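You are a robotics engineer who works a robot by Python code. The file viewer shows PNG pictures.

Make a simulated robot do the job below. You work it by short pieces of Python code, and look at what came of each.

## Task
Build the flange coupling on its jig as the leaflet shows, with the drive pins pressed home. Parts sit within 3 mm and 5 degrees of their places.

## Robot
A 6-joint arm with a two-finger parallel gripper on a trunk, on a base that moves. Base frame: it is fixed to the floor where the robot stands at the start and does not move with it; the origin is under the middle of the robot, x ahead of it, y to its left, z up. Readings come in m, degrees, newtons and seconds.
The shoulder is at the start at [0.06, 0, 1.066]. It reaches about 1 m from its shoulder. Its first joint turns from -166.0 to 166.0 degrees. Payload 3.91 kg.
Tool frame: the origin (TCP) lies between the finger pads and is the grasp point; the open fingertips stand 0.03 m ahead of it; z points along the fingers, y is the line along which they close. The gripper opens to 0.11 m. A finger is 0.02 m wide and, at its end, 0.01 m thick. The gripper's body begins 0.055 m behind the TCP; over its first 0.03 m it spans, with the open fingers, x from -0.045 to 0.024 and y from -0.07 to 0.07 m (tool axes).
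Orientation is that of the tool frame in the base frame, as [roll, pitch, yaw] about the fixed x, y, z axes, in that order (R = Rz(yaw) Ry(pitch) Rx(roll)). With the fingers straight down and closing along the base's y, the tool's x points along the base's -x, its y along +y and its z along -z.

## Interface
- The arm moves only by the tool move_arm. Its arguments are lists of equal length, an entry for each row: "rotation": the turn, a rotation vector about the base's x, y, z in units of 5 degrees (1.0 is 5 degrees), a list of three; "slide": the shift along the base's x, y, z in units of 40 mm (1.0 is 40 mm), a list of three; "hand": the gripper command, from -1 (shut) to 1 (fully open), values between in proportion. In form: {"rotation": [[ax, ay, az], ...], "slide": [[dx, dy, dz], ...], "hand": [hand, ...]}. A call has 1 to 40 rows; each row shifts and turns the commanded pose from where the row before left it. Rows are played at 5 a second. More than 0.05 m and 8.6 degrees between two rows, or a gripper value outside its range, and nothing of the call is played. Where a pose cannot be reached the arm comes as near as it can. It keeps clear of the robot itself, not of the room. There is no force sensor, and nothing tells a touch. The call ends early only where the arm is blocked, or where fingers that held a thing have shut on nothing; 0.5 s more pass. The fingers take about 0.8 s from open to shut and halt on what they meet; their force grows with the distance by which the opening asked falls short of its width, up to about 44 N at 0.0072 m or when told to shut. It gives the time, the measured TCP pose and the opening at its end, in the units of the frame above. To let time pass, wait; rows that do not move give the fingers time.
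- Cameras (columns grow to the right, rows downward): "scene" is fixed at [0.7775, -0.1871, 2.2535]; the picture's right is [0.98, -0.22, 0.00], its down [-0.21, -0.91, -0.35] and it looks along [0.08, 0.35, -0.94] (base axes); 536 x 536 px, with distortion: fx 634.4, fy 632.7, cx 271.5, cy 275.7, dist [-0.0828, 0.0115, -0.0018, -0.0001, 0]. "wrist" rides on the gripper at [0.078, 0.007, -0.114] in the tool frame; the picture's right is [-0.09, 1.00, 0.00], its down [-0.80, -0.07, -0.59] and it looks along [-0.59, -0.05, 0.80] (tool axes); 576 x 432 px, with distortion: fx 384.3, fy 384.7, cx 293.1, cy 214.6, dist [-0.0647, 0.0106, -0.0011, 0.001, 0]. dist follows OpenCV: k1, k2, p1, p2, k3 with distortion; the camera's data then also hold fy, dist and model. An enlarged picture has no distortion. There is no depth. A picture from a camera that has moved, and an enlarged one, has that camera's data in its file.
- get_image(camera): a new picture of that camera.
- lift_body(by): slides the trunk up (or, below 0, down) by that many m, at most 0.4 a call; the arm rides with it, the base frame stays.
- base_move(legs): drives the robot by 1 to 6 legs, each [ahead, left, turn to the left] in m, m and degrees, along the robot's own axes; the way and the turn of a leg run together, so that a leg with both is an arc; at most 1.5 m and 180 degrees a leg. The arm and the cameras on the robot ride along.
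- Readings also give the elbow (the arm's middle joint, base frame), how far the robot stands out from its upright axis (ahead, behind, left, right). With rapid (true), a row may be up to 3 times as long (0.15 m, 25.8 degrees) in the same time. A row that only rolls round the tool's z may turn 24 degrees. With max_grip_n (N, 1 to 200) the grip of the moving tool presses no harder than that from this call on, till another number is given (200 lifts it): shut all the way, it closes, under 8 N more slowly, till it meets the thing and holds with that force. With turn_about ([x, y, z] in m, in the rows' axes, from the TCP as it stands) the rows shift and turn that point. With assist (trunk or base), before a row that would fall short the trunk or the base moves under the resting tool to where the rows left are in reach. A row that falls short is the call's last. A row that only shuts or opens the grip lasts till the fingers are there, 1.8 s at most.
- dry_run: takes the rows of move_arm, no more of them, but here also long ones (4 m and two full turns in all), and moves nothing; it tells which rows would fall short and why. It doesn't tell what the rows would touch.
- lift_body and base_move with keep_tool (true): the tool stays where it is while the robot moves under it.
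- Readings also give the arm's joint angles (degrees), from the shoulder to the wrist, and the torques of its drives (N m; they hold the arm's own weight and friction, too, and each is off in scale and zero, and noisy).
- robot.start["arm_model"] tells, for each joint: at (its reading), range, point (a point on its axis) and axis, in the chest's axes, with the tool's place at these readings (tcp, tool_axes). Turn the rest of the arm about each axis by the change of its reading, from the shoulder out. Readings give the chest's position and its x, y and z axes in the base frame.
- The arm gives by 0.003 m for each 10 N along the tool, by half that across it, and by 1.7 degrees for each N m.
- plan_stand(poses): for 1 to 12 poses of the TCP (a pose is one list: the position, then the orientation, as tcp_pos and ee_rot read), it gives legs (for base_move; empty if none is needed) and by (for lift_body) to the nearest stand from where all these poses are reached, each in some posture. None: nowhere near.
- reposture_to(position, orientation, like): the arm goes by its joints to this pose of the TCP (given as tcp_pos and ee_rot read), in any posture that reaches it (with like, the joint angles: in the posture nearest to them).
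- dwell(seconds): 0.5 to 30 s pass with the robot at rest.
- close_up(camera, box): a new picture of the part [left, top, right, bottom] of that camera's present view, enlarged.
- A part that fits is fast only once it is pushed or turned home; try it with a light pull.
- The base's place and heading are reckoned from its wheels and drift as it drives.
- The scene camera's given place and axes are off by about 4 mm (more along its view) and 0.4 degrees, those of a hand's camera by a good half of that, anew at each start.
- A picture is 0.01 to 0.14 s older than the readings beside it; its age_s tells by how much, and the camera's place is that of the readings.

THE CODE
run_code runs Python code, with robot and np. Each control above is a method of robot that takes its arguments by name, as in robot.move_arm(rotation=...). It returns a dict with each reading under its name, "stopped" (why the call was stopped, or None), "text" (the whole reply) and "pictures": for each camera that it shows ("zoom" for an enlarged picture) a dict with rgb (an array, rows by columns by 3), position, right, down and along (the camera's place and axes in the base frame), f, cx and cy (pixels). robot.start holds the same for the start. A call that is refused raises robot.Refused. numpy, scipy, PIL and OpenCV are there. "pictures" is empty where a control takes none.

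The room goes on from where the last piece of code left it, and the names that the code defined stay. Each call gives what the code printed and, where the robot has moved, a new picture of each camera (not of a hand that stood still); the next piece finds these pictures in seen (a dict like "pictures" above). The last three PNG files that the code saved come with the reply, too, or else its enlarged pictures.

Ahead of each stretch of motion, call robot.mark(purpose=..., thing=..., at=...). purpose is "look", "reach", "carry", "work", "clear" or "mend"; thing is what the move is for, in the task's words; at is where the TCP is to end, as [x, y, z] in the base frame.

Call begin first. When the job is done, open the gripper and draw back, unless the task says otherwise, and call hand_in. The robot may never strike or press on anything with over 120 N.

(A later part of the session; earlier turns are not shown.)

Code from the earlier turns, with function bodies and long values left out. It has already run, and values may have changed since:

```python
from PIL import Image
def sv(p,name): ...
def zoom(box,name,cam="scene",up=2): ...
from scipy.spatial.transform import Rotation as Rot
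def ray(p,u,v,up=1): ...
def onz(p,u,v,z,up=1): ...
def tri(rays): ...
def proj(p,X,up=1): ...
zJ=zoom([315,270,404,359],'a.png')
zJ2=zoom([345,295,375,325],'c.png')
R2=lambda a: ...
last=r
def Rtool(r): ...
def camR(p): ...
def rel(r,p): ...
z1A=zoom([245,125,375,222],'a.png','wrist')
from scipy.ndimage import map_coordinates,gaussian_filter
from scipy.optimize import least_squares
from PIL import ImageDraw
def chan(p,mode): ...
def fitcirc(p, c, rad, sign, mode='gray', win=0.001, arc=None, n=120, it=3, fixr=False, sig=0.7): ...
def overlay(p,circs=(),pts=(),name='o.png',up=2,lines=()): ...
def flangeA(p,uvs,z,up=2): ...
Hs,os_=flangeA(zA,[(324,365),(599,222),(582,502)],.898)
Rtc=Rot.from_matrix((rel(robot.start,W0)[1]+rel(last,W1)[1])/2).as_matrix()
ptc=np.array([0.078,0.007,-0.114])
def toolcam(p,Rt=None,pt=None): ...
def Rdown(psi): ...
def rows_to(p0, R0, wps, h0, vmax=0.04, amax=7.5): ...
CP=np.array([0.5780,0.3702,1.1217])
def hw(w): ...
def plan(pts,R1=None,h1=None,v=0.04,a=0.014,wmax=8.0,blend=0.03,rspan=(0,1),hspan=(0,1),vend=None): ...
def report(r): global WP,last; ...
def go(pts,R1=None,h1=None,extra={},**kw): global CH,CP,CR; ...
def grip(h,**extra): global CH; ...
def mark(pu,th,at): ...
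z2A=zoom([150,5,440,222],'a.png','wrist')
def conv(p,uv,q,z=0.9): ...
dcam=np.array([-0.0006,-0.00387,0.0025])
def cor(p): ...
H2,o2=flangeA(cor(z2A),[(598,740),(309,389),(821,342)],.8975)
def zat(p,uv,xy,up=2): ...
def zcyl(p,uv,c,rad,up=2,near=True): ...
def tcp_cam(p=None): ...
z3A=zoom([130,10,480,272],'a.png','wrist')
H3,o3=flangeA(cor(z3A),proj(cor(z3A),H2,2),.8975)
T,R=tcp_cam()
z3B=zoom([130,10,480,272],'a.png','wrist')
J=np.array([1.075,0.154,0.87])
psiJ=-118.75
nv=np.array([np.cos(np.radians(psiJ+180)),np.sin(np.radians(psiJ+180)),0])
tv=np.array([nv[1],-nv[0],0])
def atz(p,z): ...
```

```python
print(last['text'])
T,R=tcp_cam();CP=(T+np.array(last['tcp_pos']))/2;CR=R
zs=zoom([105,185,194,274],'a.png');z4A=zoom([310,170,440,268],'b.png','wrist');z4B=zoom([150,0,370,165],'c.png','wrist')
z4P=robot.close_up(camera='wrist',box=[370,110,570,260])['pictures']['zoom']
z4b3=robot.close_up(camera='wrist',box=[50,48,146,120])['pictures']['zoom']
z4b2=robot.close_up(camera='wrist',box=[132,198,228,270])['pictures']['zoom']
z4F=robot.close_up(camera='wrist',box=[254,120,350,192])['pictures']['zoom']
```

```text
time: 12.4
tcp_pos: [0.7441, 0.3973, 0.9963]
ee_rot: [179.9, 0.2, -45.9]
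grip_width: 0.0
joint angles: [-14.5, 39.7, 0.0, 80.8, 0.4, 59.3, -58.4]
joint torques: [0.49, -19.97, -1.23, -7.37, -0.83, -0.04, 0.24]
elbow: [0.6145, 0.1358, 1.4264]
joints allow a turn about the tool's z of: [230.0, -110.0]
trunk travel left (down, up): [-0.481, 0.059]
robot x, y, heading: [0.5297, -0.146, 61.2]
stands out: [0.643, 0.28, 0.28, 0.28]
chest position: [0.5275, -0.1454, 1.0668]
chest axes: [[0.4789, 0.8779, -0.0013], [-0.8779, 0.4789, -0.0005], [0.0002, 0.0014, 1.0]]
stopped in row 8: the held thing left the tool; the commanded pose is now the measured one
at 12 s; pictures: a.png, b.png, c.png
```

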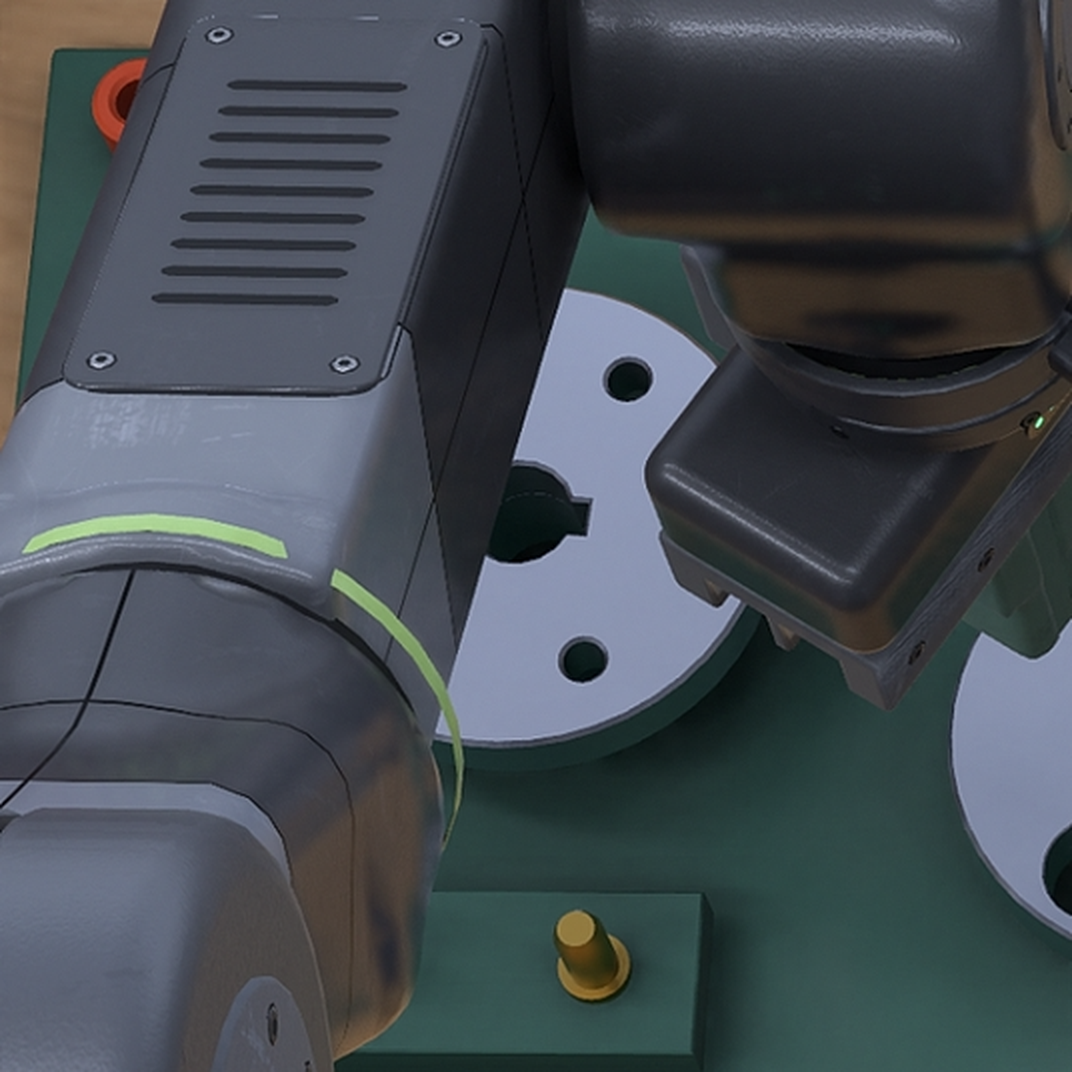

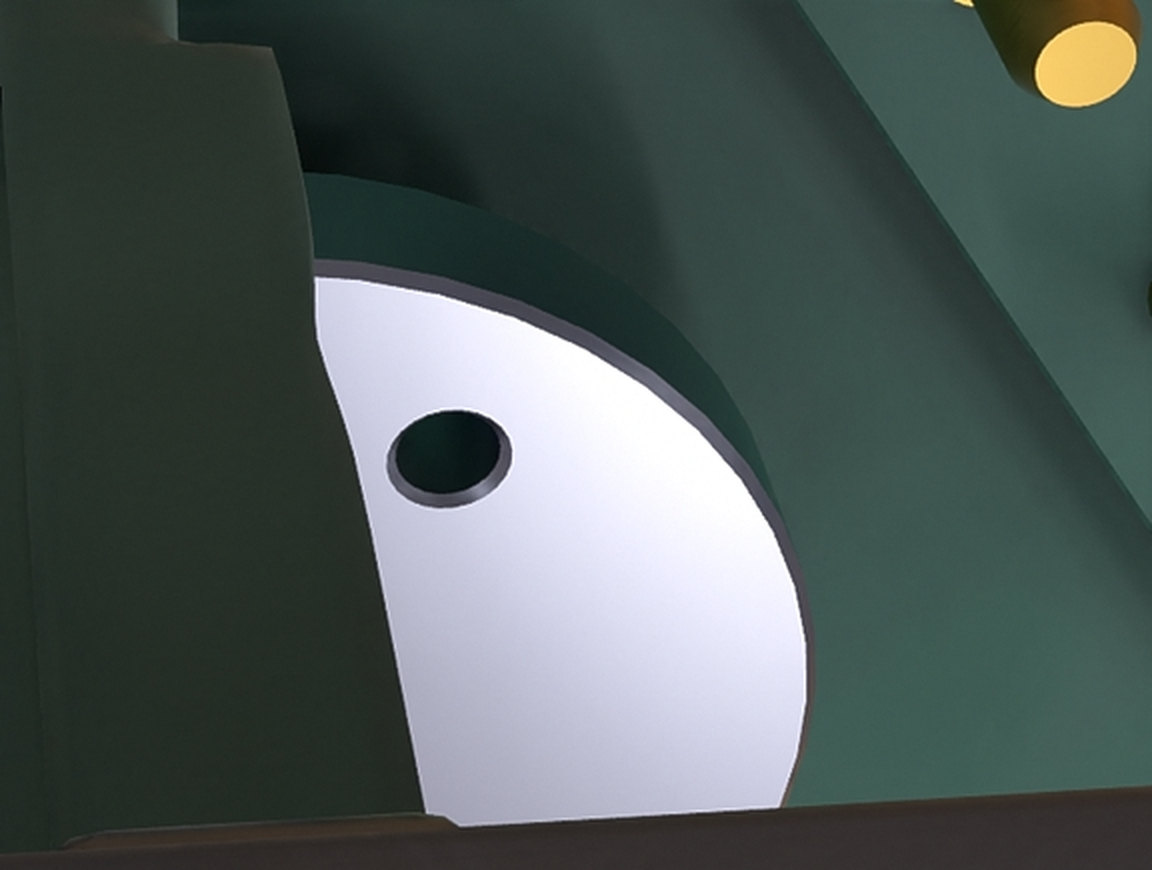

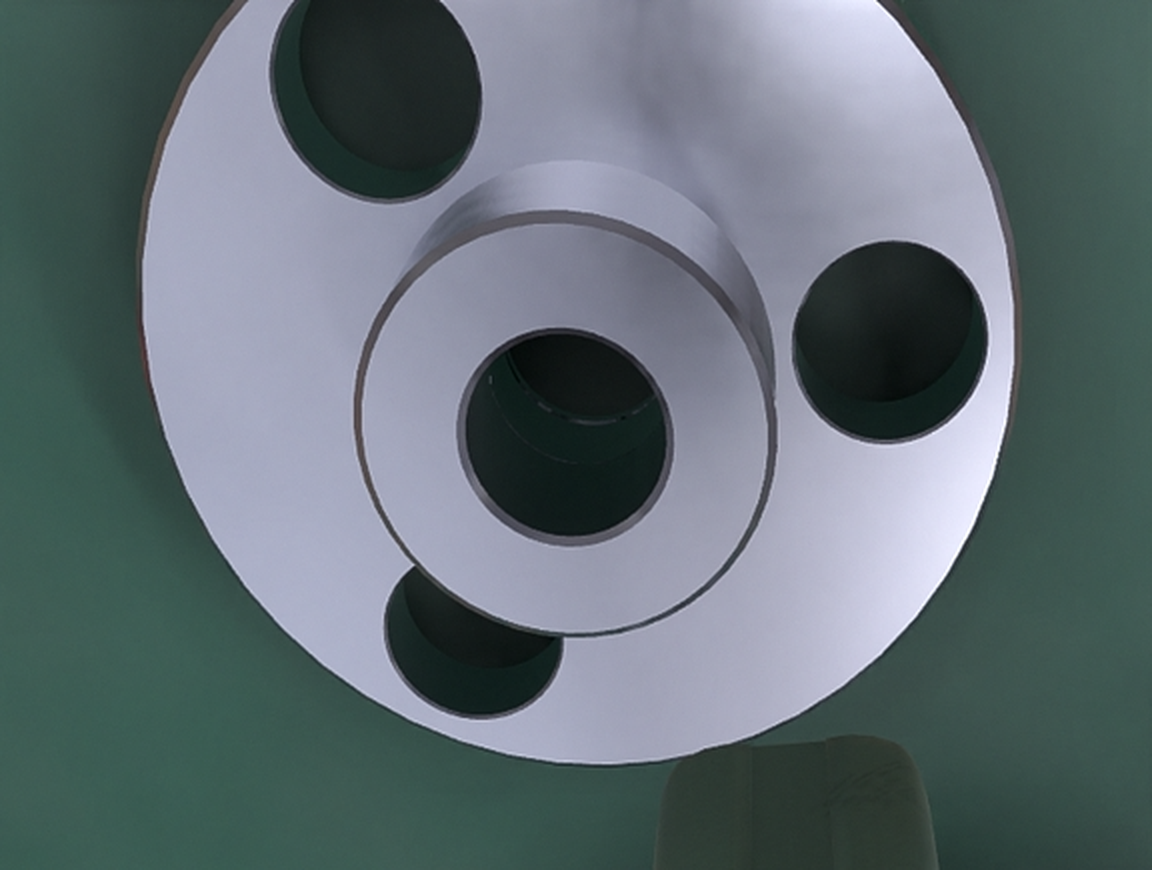

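```python
hn=np.array([fitcirc(zs,onz(zs,*uv,.898,2),0.0049,-1)[0] for uv in [(628,379),(583,659)]])
d0=Hs[1]-Hs[2];d1=hn[0]-hn[1];da=np.arctan2(d1[1],d1[0])-np.arctan2(d0[1],d0[0])
cn=hn.mean(0)[:2]+R2(da)@(Hs.mean(0)-Hs[1:].mean(0))[:2]
A=np.r_[o2[0][:2]+R2(np.radians(-1))@(cn-Hs.mean(0)[:2]),0.8975];psiA=-12.9+np.degrees(da);print(A,psiA)
print(fitcirc(cor(z4A),onz(cor(z4A),449,458,.8975,2),0.0049,-1),A+0.035*np.array([np.cos(np.radians(psiA-60)),np.sin(np.radians(psiA-60)),0]))
mark("mend","keyed flange",atz(A,0.897))
go([atz(A,0.985),atz(A,0.95)],Rdown(psiA),1,rspan=(0,0.9),hspan=(0,0.6));
```

```text
[0.6492 0.4701 0.8975] -18.30030165417313
(array([0.6572, 0.4364, 0.8975]), np.float64(0.004914241150106199), np.float64(1.3462846982398823e-05), 120) [0.6563 0.4358 0.8975]
#5 t=14.1 stopped None cmd [0.6492 0.4701 0.95  ] tcp-cmd mm [0.6 1.1 0.4] cam-cmd [-0.2 -0.4  2. ] rot [-179.9, 0.2, -18.2] drot [ 0.07  0.11 -0.02] w 0.1101
   q [-25.7, 48.2, 0.0, 73.8, 0.2, 57.7, -74.9] tau [-0.03, -23.25, -1.17, -6.93, -0.71, -0.16, 0.24] trunk [-0.481, 0.059] {"joints allow a turn about the tool's z of": [240.0, -90.0]}
at 14 s; pictures: scene, wrist
```

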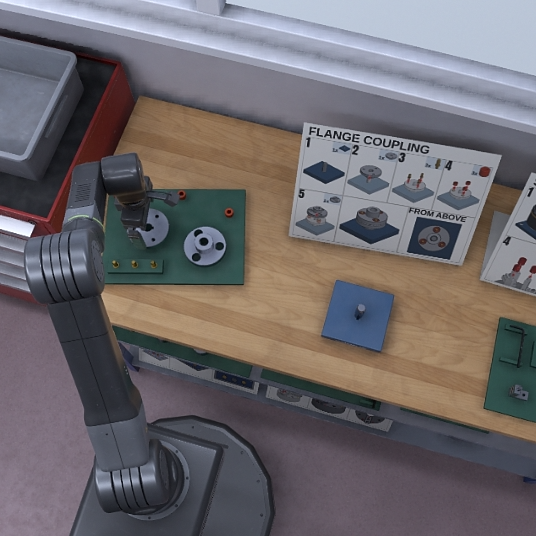

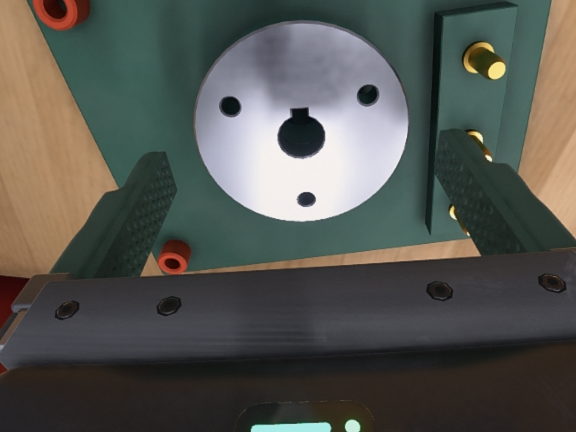

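```python
def rays_uv(p,uv):
    x=(uv[:,0]-p['cx'])/p['f'];y=(uv[:,1]-p['cy'])/p['f']
    return np.outer(x,p['right'])+np.outer(y,p['down'])+np.array(p['along'])
def edges(p,g,R,t,c,rad,sign,win,arc=None,n=90):
    ang=np.linspace(0,2*np.pi,n,endpoint=False) if arc is None else np.radians(np.linspace(arc[0],arc[1],n))
    s=np.linspace(-win,win,61);out=[];st=[]
    for a in ang:
        X=(np.array(c)+np.outer(rad+s,[np.cos(a),np.sin(a),0]))@R.T+t;uv=proj(p,X)
        if uv.min()<2 or uv[:,0].max()>g.shape[1]-3 or uv[:,1].max()>g.shape[0]-3: continue
        v=map_coordinates(g,[uv[:,1],uv[:,0]],order=3,prefilter=False);dv=np.gradient(v);dv=np.abs(dv) if sign==0 else -sign*dv;i=np.argmax(dv)
        px=np.linalg.norm(uv[1]-uv[0])
        if 0<i<60 and dv[i]/px>1.5: out.append(uv[i])
    return np.array(out).reshape(-1,2)
def fitpose(ps,model,R,t,free='all',wins=(0.003,0.0015,0.0006,0.0004),fs=0.0001):
    ps=ps if isinstance(ps,list) else [ps];R=R.copy();t=np.array(t,float);G={}
    idx={'all':[0,1,2,3,4,5],'yaw':[0,1,2,5],'pos':[0,1,2],'xy':[0,1],'tilt':[0,1,2,3,4]}[free]
    for win in wins:
        obs=[]
        for k,p in enumerate(ps):
            for m in model:
                key=(k,m.get('mode','gray'))
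                if key not in G: G[key]=gaussian_filter(chan(p,key[1]),0.7)
                uv=edges(p,G[key],R,t,m['c'],m['r'],m['s'],min(win,m['r']*0.6),m.get('arc'),m.get('n',60))
                if len(uv): obs.append((np.array(p['position']),rays_uv(p,uv),np.array(m['c'],float),m['r']))
        def unp(q):
            x=np.zeros(6);x[idx]=q;return R@Rot.from_rotvec(x[3:],degrees=True).as_matrix(),t+x[:3]*1e-3
        def f(q):
            Rn,tn=unp(q);res=[]
            for o,d,c,rad in obs:
                oo=Rn.T@(o-tn)-c;dd=d@Rn;X=oo+dd*(-oo[2]/dd[:,2])[:,None];res.append(np.linalg.norm(X[:,:2],axis=1)-rad)
            return np.concatenate(res)*1e3
        o=least_squares(f,np.zeros(len(idx)),loss='cauchy',f_scale=max(fs,win/6)*1e3);R,t=unp(o.x)
    return R,t,(round(float(np.median(np.abs(o.fun))),3),len(o.fun))
def Rz(a): return Rot.from_euler('z',a,degrees=True).as_matrix()
def pol(r,a,z=0): return np.array([r*np.cos(np.radians(a)),r*np.sin(np.radians(a)),z])
MA=[dict(c=[0,0,0],r=0.049,s=1,n=200)]+[dict(c=pol(0.035,a),r=0.00493,s=-1) for a in (180,60,-60)]
def show(p,model,R,t,name,up=2):
    im=Image.fromarray(np.array(p['rgb']).astype(np.uint8));im=im.resize((im.width*up,im.height*up),Image.LANCZOS);d=ImageDraw.Draw(im)
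    for m in model:
        a=np.linspace(0,2*np.pi,int(24+m['r']*1500));uv=proj(p,(np.array(m['c'])+m['r']*np.c_[np.cos(a),np.sin(a),0*a])@R.T+t,up)
        for u,v in uv: d.ellipse([u-1,v-1,u+1,v+1],fill=(255,0,255))
    im.save(name)
def prt(n,R,t,q=None):
    T,Rt=tcp_cam();print(n,'world',t,'rpy',np.round(Rot.from_matrix(R).as_euler('xyz',degrees=True),2),'| minus TCP mm',np.round((t-T)*1e3,2),'tool mm',np.round(Rt.T@(t-T)*1e3,2),q)
for nm,p,t0,ps in [('v1',z1A,o2[0],-13),('v2',z2A,o2[0],-13),('v3',z3A,o2[0],-13),('v3b',z3B,o2[0],-13)]:
    R,t,q=fitpose(cor(p),MA,Rz(ps),t0);T,Rt=tcp_cam(p);print(nm,t,np.round(Rot.from_matrix(R).as_euler('xyz',degrees=True),2),Rt.T@(t-T)*1e3,q)
z5A=zoom([150,10,450,235],'a.png','wrist')
R,t,q=fitpose(cor(z5A),MA,Rz(psiA),A);prt('A',R,t,q);show(cor(z5A),MA,R,t,'a.png')
```

```text
v1 [0.6359 0.4796 0.8971] [ -0.23   0.14 -12.91] [-124.8233    2.088   224.5696] (0.025, 376)
v2 [0.6358 0.4798 0.8977] [ -0.19  -0.24 -12.88] [ 0.2989 -2.8846 62.2179] (0.031, 380)
v3 [0.635  0.4802 0.8992] [ -0.14  -0.21 -12.91] [-0.7162 -0.8756 12.7059] (0.025, 326)
v3b [0.6358 0.4796 0.8975] [ -0.18  -0.32 -13.01] [-0.3162 -0.09   12.7398] (0.027, 322)
A world [0.6491 0.4697 0.8991] rpy [ -0.15  -0.3  -18.36] | minus TCP mm [  0.02  -0.04 -52.88] tool mm [ 0.14  0.07 52.88] (0.027, 380)
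at 14 s; pictures: a.png
```

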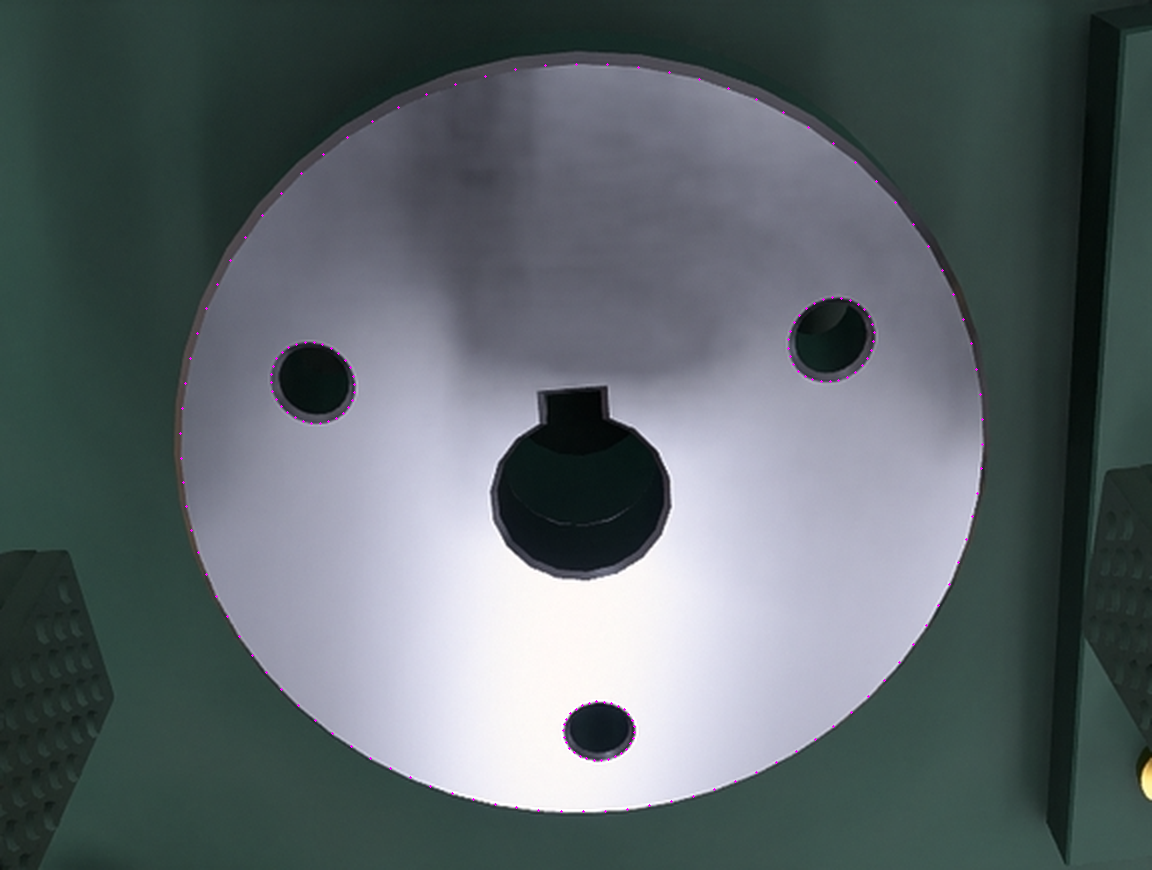

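```python
go([atz(CP,0.897)],v=0.02,a=0.01)
grip(-1)
def holdA(name,t0=None):
    p=zoom([120,20,490,298],name,'wrist');T,Rt=tcp_cam(p)
    R,t,q=fitpose(cor(p),MA,Rt@np.diag([1,-1,-1]),T+Rt@(np.array([0,0,0.0005]) if t0 is None else t0));prt('A',R,t,q);show(cor(p),MA,R,t,name);return R,t
holdA('a.png')
go([atz(CP,0.911)],v=0.006,a=0.004)
holdA('b.png');
```

```text
#6 t=15.4 stopped None cmd [0.6492 0.4701 0.897 ] tcp-cmd mm [0.6 1.  0.3] cam-cmd [1.9 1.4 0.7] rot [-179.8, 0.2, -18.2] drot [ 0.15  0.15 -0.02] w 0.1101
   q [-25.6, 53.0, 0.0, 74.9, 0.2, 51.7, -74.9] tau [0.85, -23.36, -0.53, -6.11, -0.71, -0.17, 0.15] trunk [-0.481, 0.059] {"joints allow a turn about the tool's z of": [240.0, -90.0]}
#7 t=16.5 stopped None cmd [0.6492 0.4701 0.897 ] tcp-cmd mm [0.6 1.  0.5] cam-cmd [0.7 1.1 1.4] rot [180.0, 0.1, -18.2] drot [-0.02  0.01 -0.04] w 0.0994
   q [-25.6, 53.1, 0.0, 74.8, 0.2, 52.0, -74.9] tau [0.77, -24.02, -1.52, -6.69, -0.91, -0.1, 0.2] trunk [-0.481, 0.059] {"joints allow a turn about the tool's z of": [240.0, -90.0]}
A world [0.6503 0.4717 0.8987] rpy [ -1.01   0.39 -19.57] | minus TCP mm [0.38 0.48 0.26] tool mm [ 0.21 -0.58 -0.26] (0.062, 205)
#8 t=17.8 stopped None cmd [0.6492 0.4701 0.911 ] tcp-cmd mm [0.1 0.2 0.5] cam-cmd [ 0.1 -0.9  2. ] rot [180.0, 0.1, -18.2] drot [-0.03 -0.01 -0.03] w 0.0994
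   q [-25.6, 51.7, 0.0, 74.7, 0.1, 53.5, -74.8] tau [-0.43, -25.73, -1.13, -7.73, -0.96, 0.05, 0.23] trunk [-0.481, 0.059] {"joints allow a turn about the tool's z of": [240.0, -90.0]}
A world [0.6497 0.4697 0.9132] rpy [ -1.01   0.47 -19.62] | minus TCP mm [0.37 0.48 0.23] tool mm [ 0.2  -0.57 -0.23] (0.06, 204)
at 18 s; pictures: scene, wrist, a.png, b.png
```

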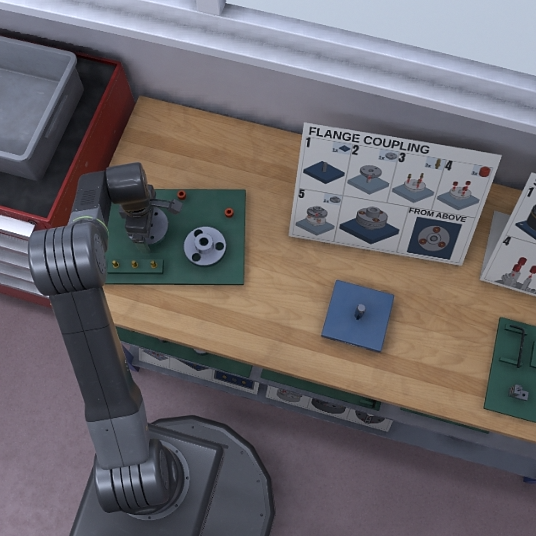

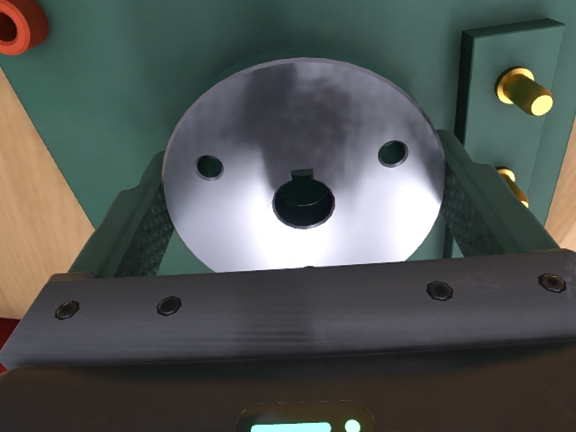

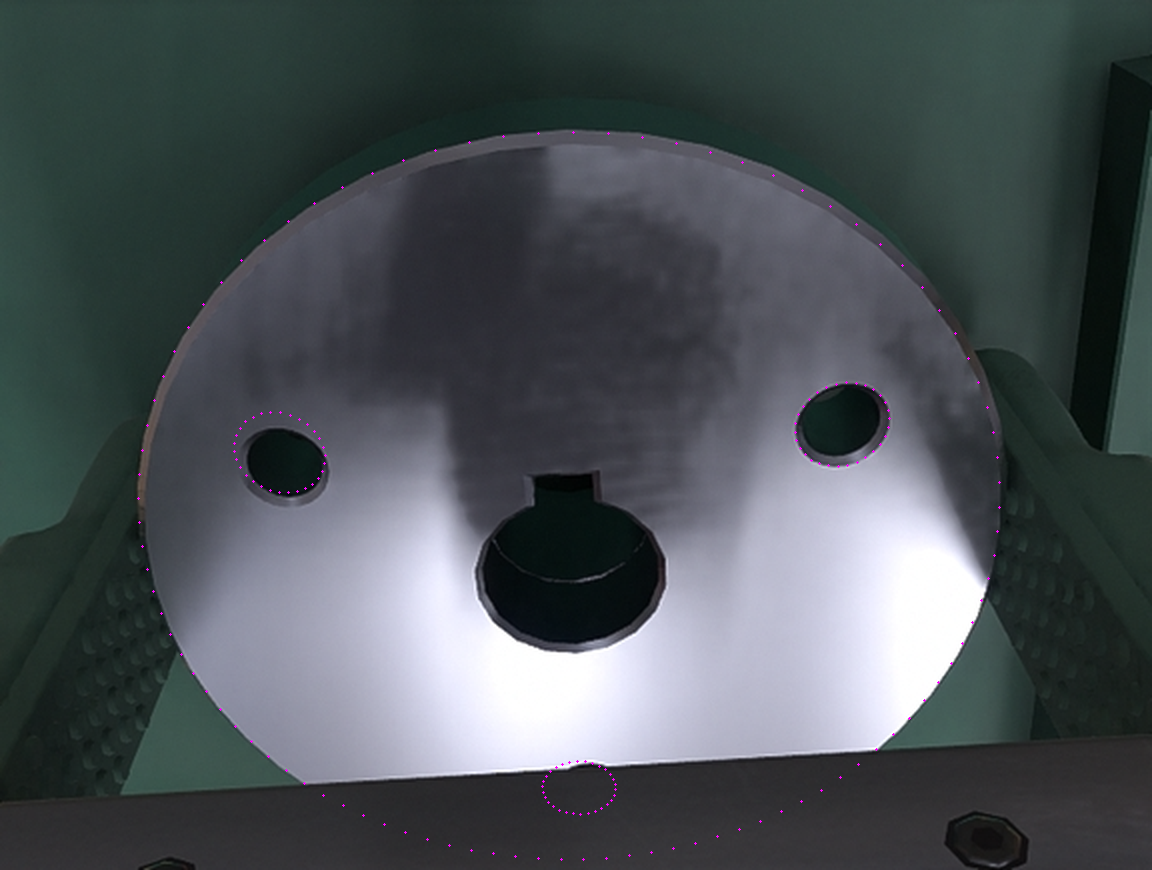

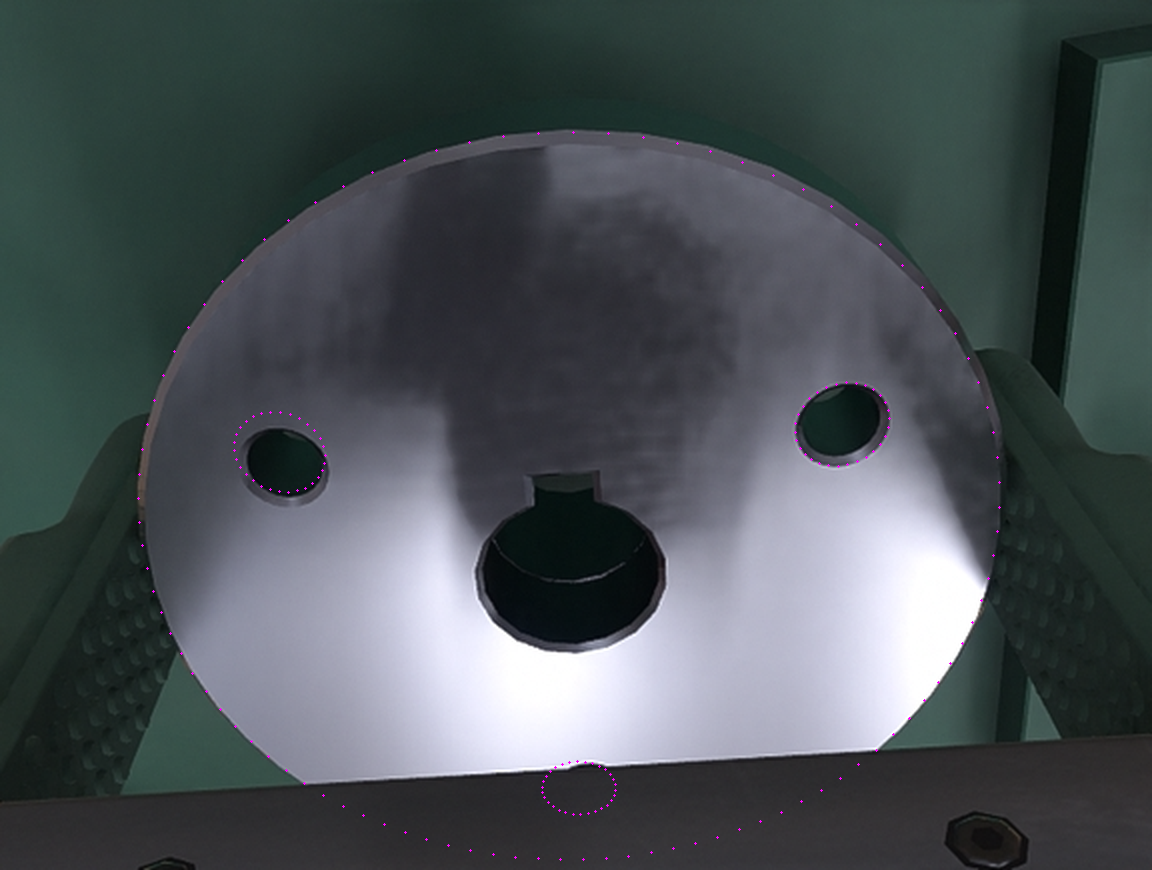

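```python
mark("carry","keyed flange",atz(J,0.908))
go([atz(CP,0.978),atz(J-0.095*tv+0.012*nv,0.978)],Rdown(psiJ),rspan=(0.12,1),blend=0.035,a=0.007,v=0.03);
```

```text
#9 t=22.9 stopped None cmd [0.9975 0.2102 0.978 ] tcp-cmd mm [ 0.3  0.5 -0.2] cam-cmd [ 0.7 -0.4  0.8] rot [180.0, 0.0, -118.6] drot [ 0.12  0.15 -0.03] w 0.0994
   q [20.0, 42.3, 0.0, 79.8, 0.2, 57.8, -20.0] tau [0.3, -22.62, -0.73, -8.49, -1.02, -0.06, 0.22] trunk [-0.481, 0.059] {"joints allow a turn about the tool's z of": [190.0, -150.0]}
at 23 s; pictures: scene, wrist
```

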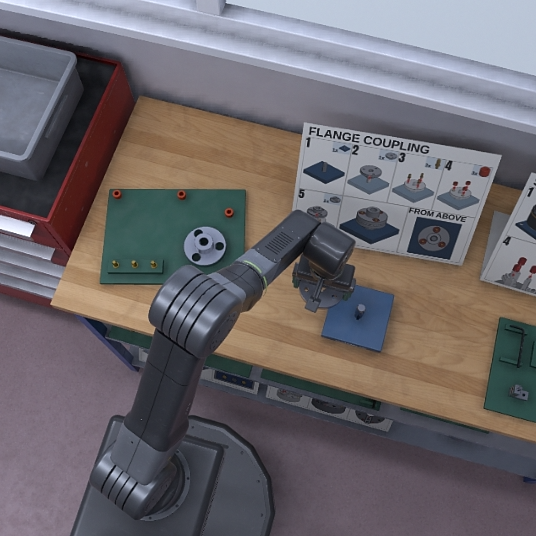

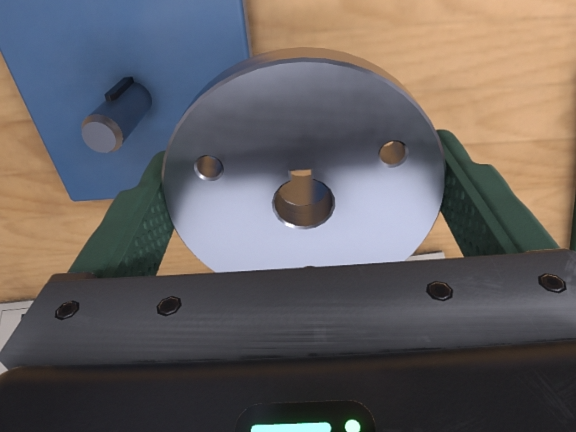

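```python
z9S=zoom([60,68,180,158],'a.png','wrist');z9J=zoom([0,0,290,218],'b.png','wrist');z9A=zoom([120,20,490,298],'c.png','wrist')
# jig from the scene picture
for z in (0.92,0.925):
    print(fitcirc(zJ2,onz(zJ2,582,469,z,2),0.0075,1,mode='b'))
```

```text
(array([1.066 , 0.1869, 0.92  ]), np.float64(0.008042551863793325), np.float64(1.368829072793433e-05), 120)
(array([1.065 , 0.1855, 0.925 ]), np.float64(0.008012295225639416), np.float64(1.3677337804525805e-05), 120)
at 23 s; pictures: a.png, b.png, c.png
```

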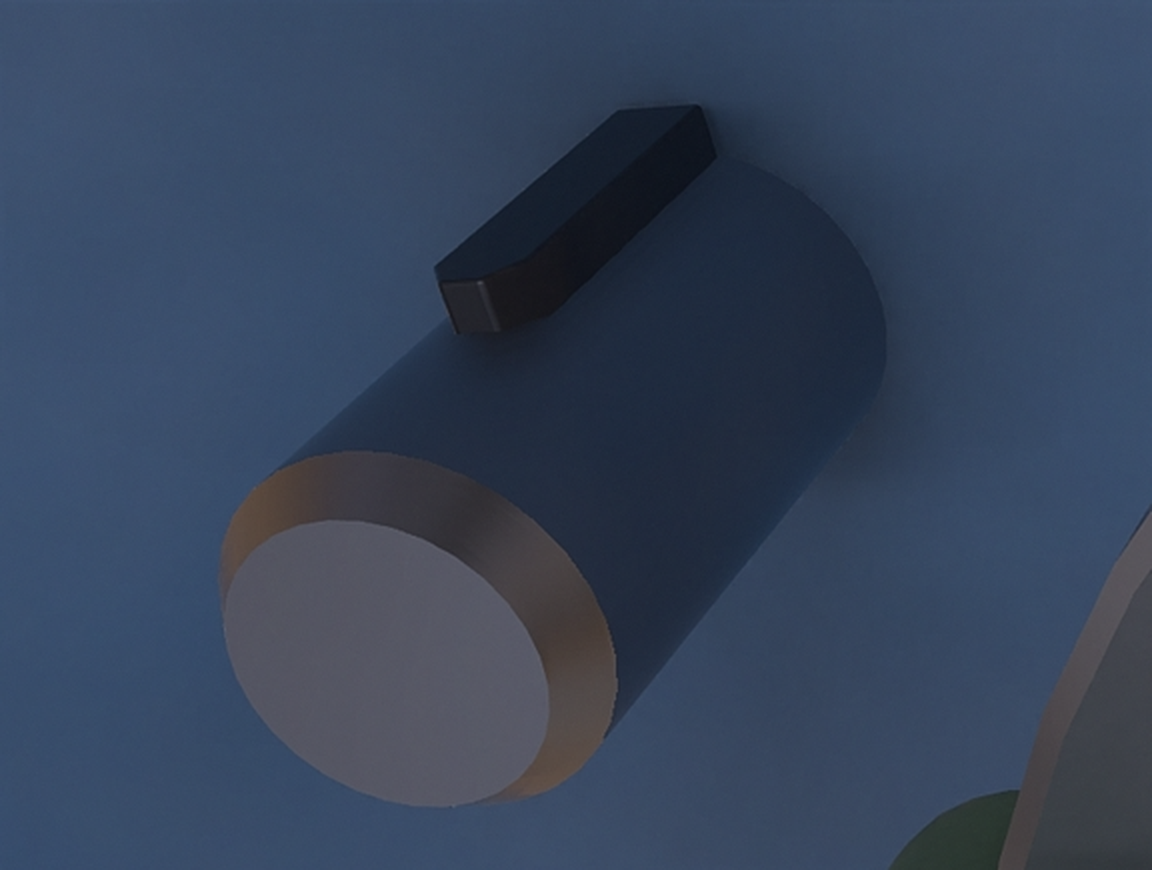

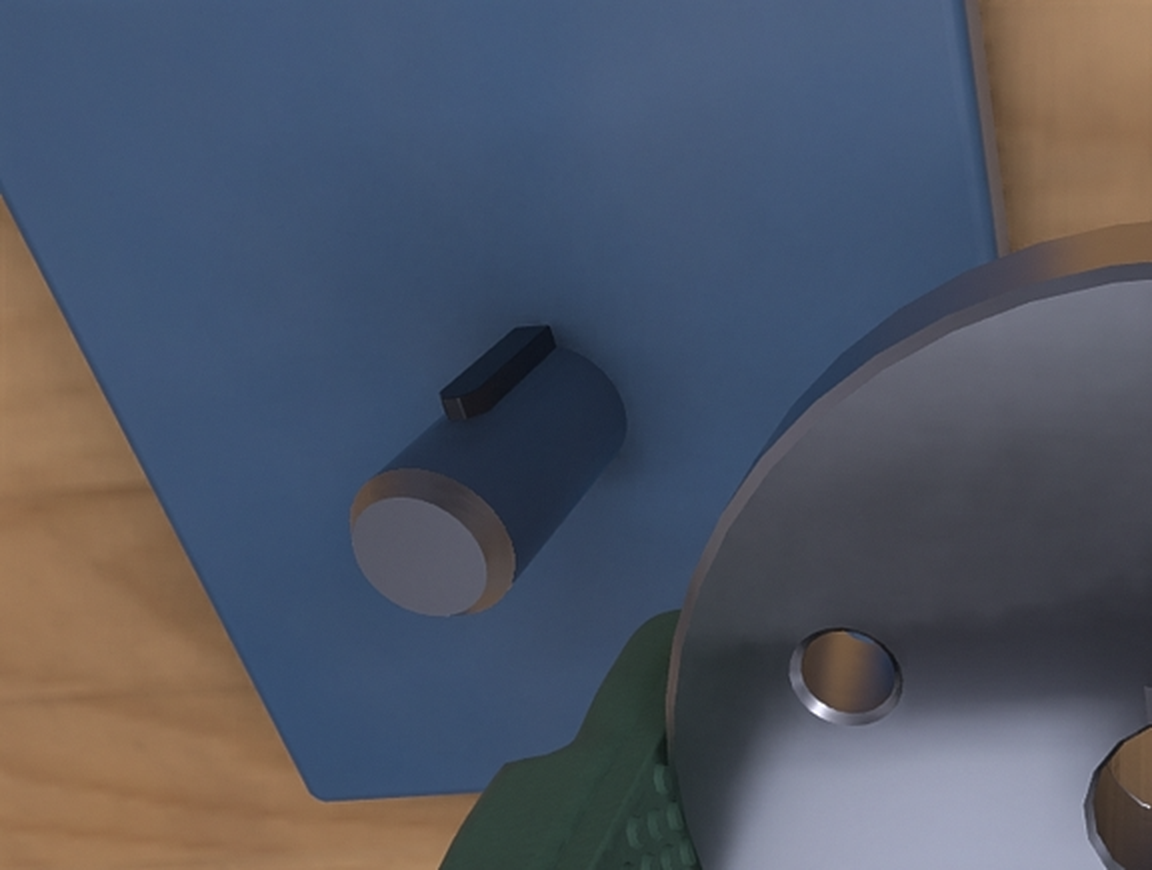

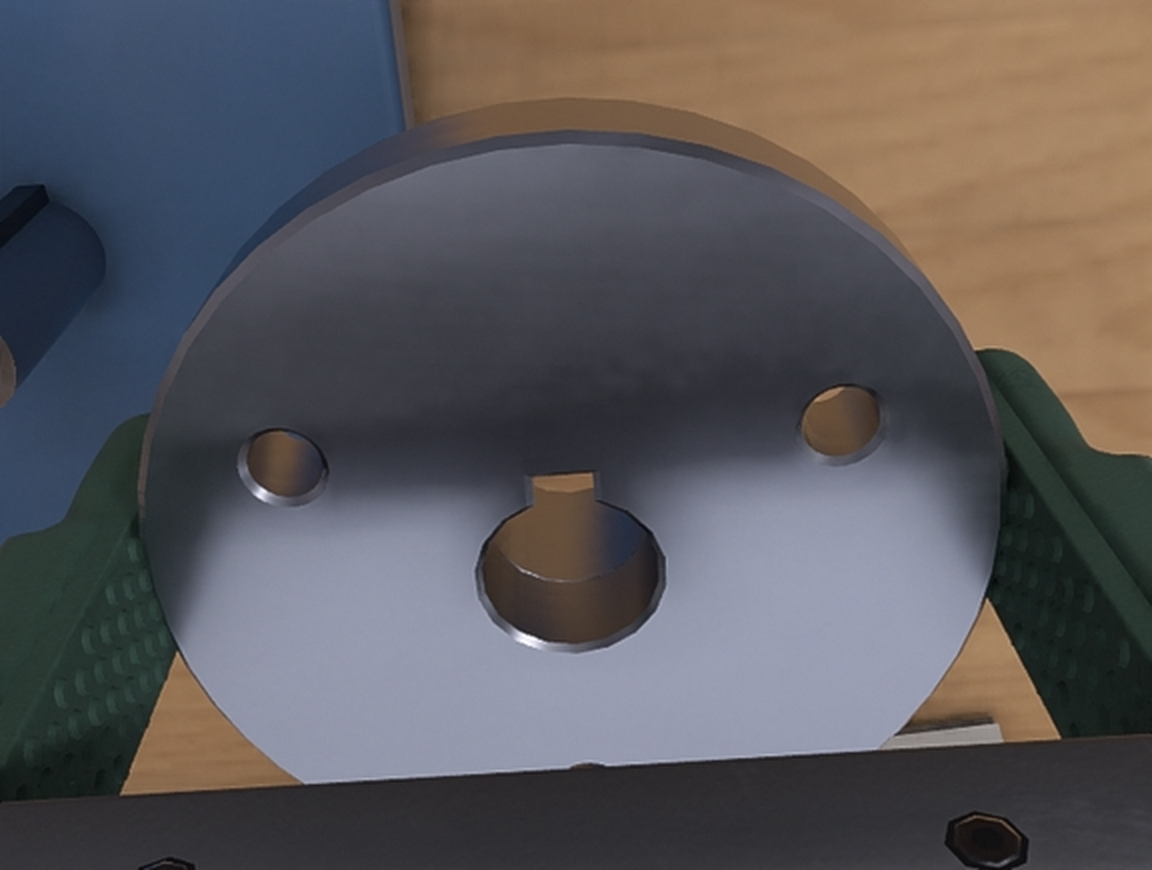

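```python
dR=Rot.from_rotvec([0.15,-0.27,0],degrees=True).as_matrix();piv=np.array([0,0,0.02])
ptc2=piv+dR@(ptc+dcam-piv);Rtc2=dR@Rtc;print(ptc2)
def cor(p):
    T,R=tcp_cam(p);q=dict(p);q['position']=T+R@ptc2;q['right'],q['down'],q['along']=(R@Rtc2).T;return q
for nm,p,t0,ps in [('v1',z1A,o2[0],-13),('v2',z2A,o2[0],-13),('v3',z3A,o2[0],-13),('v3b',z3B,o2[0],-13)]:
    R,t,q=fitpose(cor(p),MA,Rz(ps),t0);T,Rt=tcp_cam(p);print(nm,t,np.round(Rot.from_matrix(R).as_euler('xyz',degrees=True),2),Rt.T@(t-T)*1e3,q)
MAh=[dict(c=[0,0,0],r=0.049,s=0,n=200,arc=(-130,130))]+[dict(c=pol(0.035,a),r=0.00493,s=0) for a in (60,-60)]
T,Rt=tcp_cam()
hh=np.array([onz(cor(z9A),*uv,T[2],2) for uv in [(283,467),(842,424)]]);print(np.linalg.norm(hh[0]-hh[1]),Rt.T@(hh.mean(0)-T))
RA,tA,q=fitpose(cor(z9A),MAh,Rt@np.diag([1,-1,-1]),T+Rt@np.array([-0.0001,0,0.0003]),wins=(0.0006,0.0004,0.0003));prt('A',RA,tA,q);show(cor(z9A),MAh,RA,tA,'c.png')
p=cor(z9S)
for z in (0.915,0.92):
    print(fitcirc(p,onz(p,386,663,z,2),0.008,0 or 1,mode='b',win=0.0007))
```

```text
[ 0.078   0.0035 -0.1111]
v1 [0.6368 0.4802 0.8977] [ -0.01  -0.08 -12.91] [-125.7867    1.5532  223.9851] (0.025, 376)
v2 [0.6356 0.48   0.8977] [ -0.04   0.03 -12.88] [ 0.1002 -2.9953 62.21  ] (0.031, 380)
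v3 [0.6351 0.4801 0.8992] [  0.01   0.06 -12.91] [-0.6816 -0.8559 12.7   ] (0.026, 326)
v3b [0.6359 0.4796 0.8975] [ -0.03  -0.05 -13.01] [-0.2828 -0.0712 12.7386] (0.027, 322)
0.0605905856554934 [ 0.017 -0.    -0.   ]
A world [0.9986 0.2104 0.9787] rpy [  -0.17   -0.13 -118.75] | minus TCP mm [ 0.38  0.61 -0.1 ] tool mm [-0.72 -0.04  0.1 ] (0.035, 274)
(array([1.0851, 0.1573, 0.915 ]), np.float64(0.008451460169184962), np.float64(1.2762349852578694e-05), 79)
(array([1.0814, 0.1569, 0.92  ]), np.float64(0.00820887812781311), np.float64(1.2762347397552928e-05), 79)
at 23 s; pictures: c.png
```

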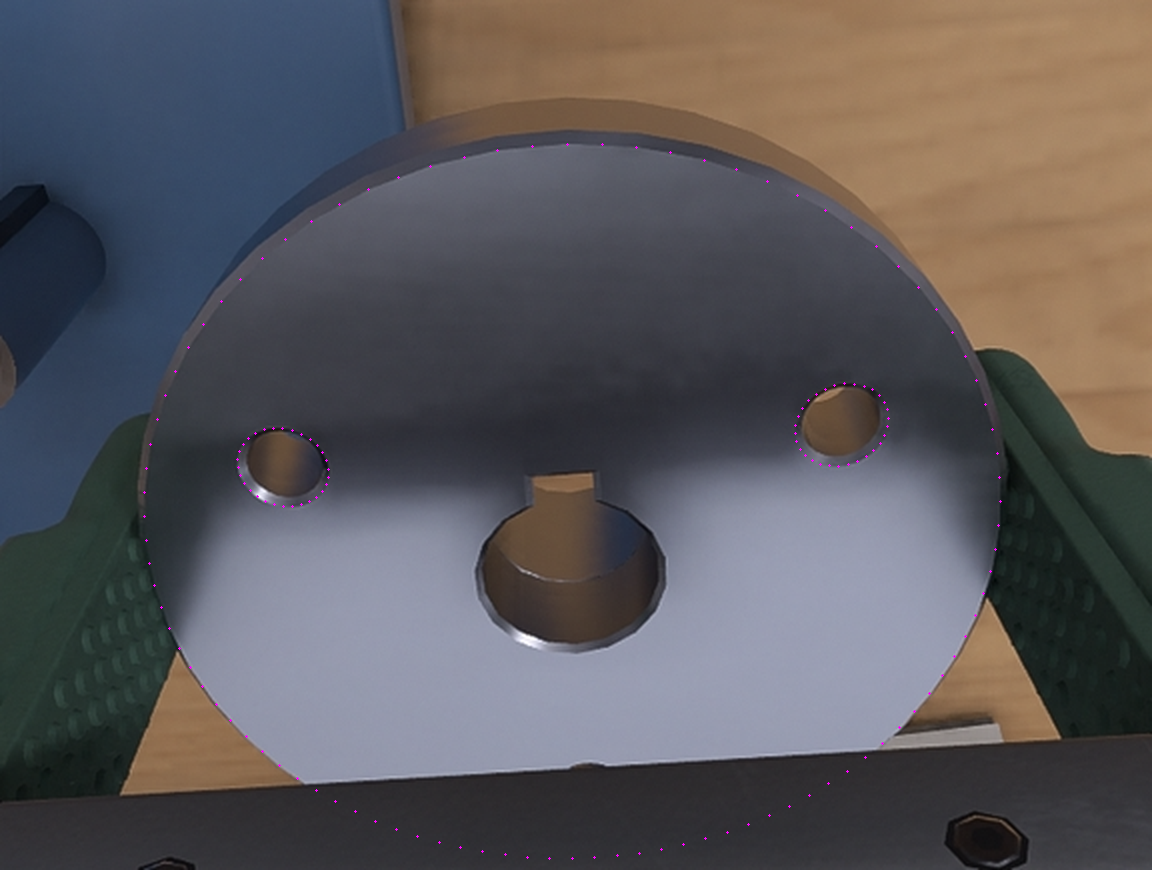

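```python
p=cor(z9S)
Rs,ts,q=fitpose(p,[dict(c=[0,0,0],r=0.008,s=1,mode='b',n=120)],Rz(psiJ),[1.0782,0.1566,0.9243],'pos',wins=(0.0005,0.0003,0.0002));prt('shaft',Rs,ts,q)
print('chamfer',[zcyl(p,uv,ts,0.010)[2].round(4) for uv in [(360,451),(480,489),(570,568)]],'foot',[zcyl(p,uv,ts,0.010)[2].round(4) for uv in [(717,155),(800,193),(860,261)]])
zf=np.mean([zcyl(p,uv,ts,0.010)[2] for uv in [(717,155),(800,193),(860,261)]])
k=[Rs.T@(onz(p,*uv,zf,2)-ts) for uv in [(618,110),(699,104),(717,155)]];print('key',k)
print('key top',zcyl(p,(480,333),ts,0.01))
pj=cor(z9J)
for uv,dz in [((0,190),-.0006),((150,480),-.0006),((305,785),-.0006),((330,801),-.0006),((480,792),-.0006),((965,0),-.0015),((996,250),-.0015),((979,0),-.014),((1006,250),-.014)]:
    print(uv,Rs.T@(onz(pj,*uv,zf+dz,2)-ts)*1e3)
# scene
Rq,tq,q=fitpose(zJ2,[dict(c=[0,0,0],r=0.008,s=1,mode='b',n=120)],Rz(psiJ+1),[1.0646,0.185,0.927],'xy',wins=(0.0005,0.0003));print(tq)
zfs=np.mean([zcyl(zJ2,uv,tq,0.010)[2] for uv in [(420,776),(520,797),(570,776)]]);print(tq[2]-zfs)
for uv,dz in [((245,130),-.001),((80,760),-.001),((950,330),-.001),((803,955),-.001),((280,118),-.0006),((930,292),-.0006),((100,785),-.0015),((770,975),-.0015)]:
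    print(uv,Rq.T@(onz(zJ,*uv,zfs+dz,2)-tq)*1e3)
```

```text
shaft world [1.0782 0.1565 0.9245] rpy [   0.      0.   -118.75] | minus TCP mm [ 79.98 -53.3  -54.36] tool mm [  8.25 -95.94  54.04] (0.011, 111)
chamfer [np.float64(0.9205), np.float64(0.9209), np.float64(0.921)] foot [np.float64(0.8727), np.float64(0.8728), np.float64(0.873)]
key [array([ 0.0128,  0.0022, -0.0516]), array([ 0.0127, -0.0029, -0.0516]), array([ 0.0096, -0.0029, -0.0516])]
key top [1.0729 0.148  0.9038]
(0, 190) [ 37.401   67.7529 -52.2404]
(150, 480) [ -5.2969  68.3912 -52.2404]
(305, 785) [-63.5782  69.7638 -52.2404]
(330, 801) [-67.4035  66.7614 -52.2404]
(480, 792) [-67.8688  38.5753 -52.2404]
(965, 0) [ 48.3375 -70.9284 -53.1404]
(996, 250) [ 17.0615 -70.0923 -53.1404]
(979, 0) [ 46.9394 -71.2646 -65.6404]
(1006, 250) [ 13.9111 -69.9644 -65.6404]
[1.0645 0.185  0.927 ]
0.04944431225488255
(245, 130) [-66.3394 -69.3253 -50.4443]
(80, 760) [ 64.617  -70.9716 -50.4443]
(950, 330) [-61.4621  70.3868 -50.4443]
(803, 955) [ 66.2949  67.5931 -50.4443]
(280, 118) [-70.3558 -63.3367 -50.0443]
(930, 292) [-67.8913  65.1514 -50.0443]
(100, 785) [ 68.2181 -66.2215 -50.9443]
(770, 975) [ 71.4758  62.4802 -50.9443]
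at 23 s; pictures: none, as the robot has not moved
```

```python
psiJ=-119.85
Jc=CP+np.array([0.0808,-0.0532,-0.0555]);print(Jc)
tgt=Jc-np.array([0.00038,0.00061,0])
go([atz(tgt,0.978),atz(tgt,0.966)],Rdown(psiJ),blend=0.02,a=0.007,v=0.025)
z10=zoom([60,0,540,360],'a.png','wrist');zoom([315,270,404,359],'b.png');
```

```text
[1.0783 0.157  0.9225]
#10 t=24.8 stopped None cmd [1.0779 0.1564 0.966 ] tcp-cmd mm [-0.2  0.1 -1.5] cam-cmd [ 0.1 -1.3  0.2] rot [-179.8, 0.1, -119.7] drot [ 0.05 -0.05  0.15] w 0.0994
   q [29.3, 47.6, 0.0, 71.9, -0.1, 60.3, -28.3] tau [-0.21, -25.29, -0.9, -8.06, -1.13, -0.13, 0.22] trunk [-0.481, 0.059] {"joints allow a turn about the tool's z of": [200.0, -140.0]}
at 25 s; pictures: scene, wrist, a.png, b.png
```

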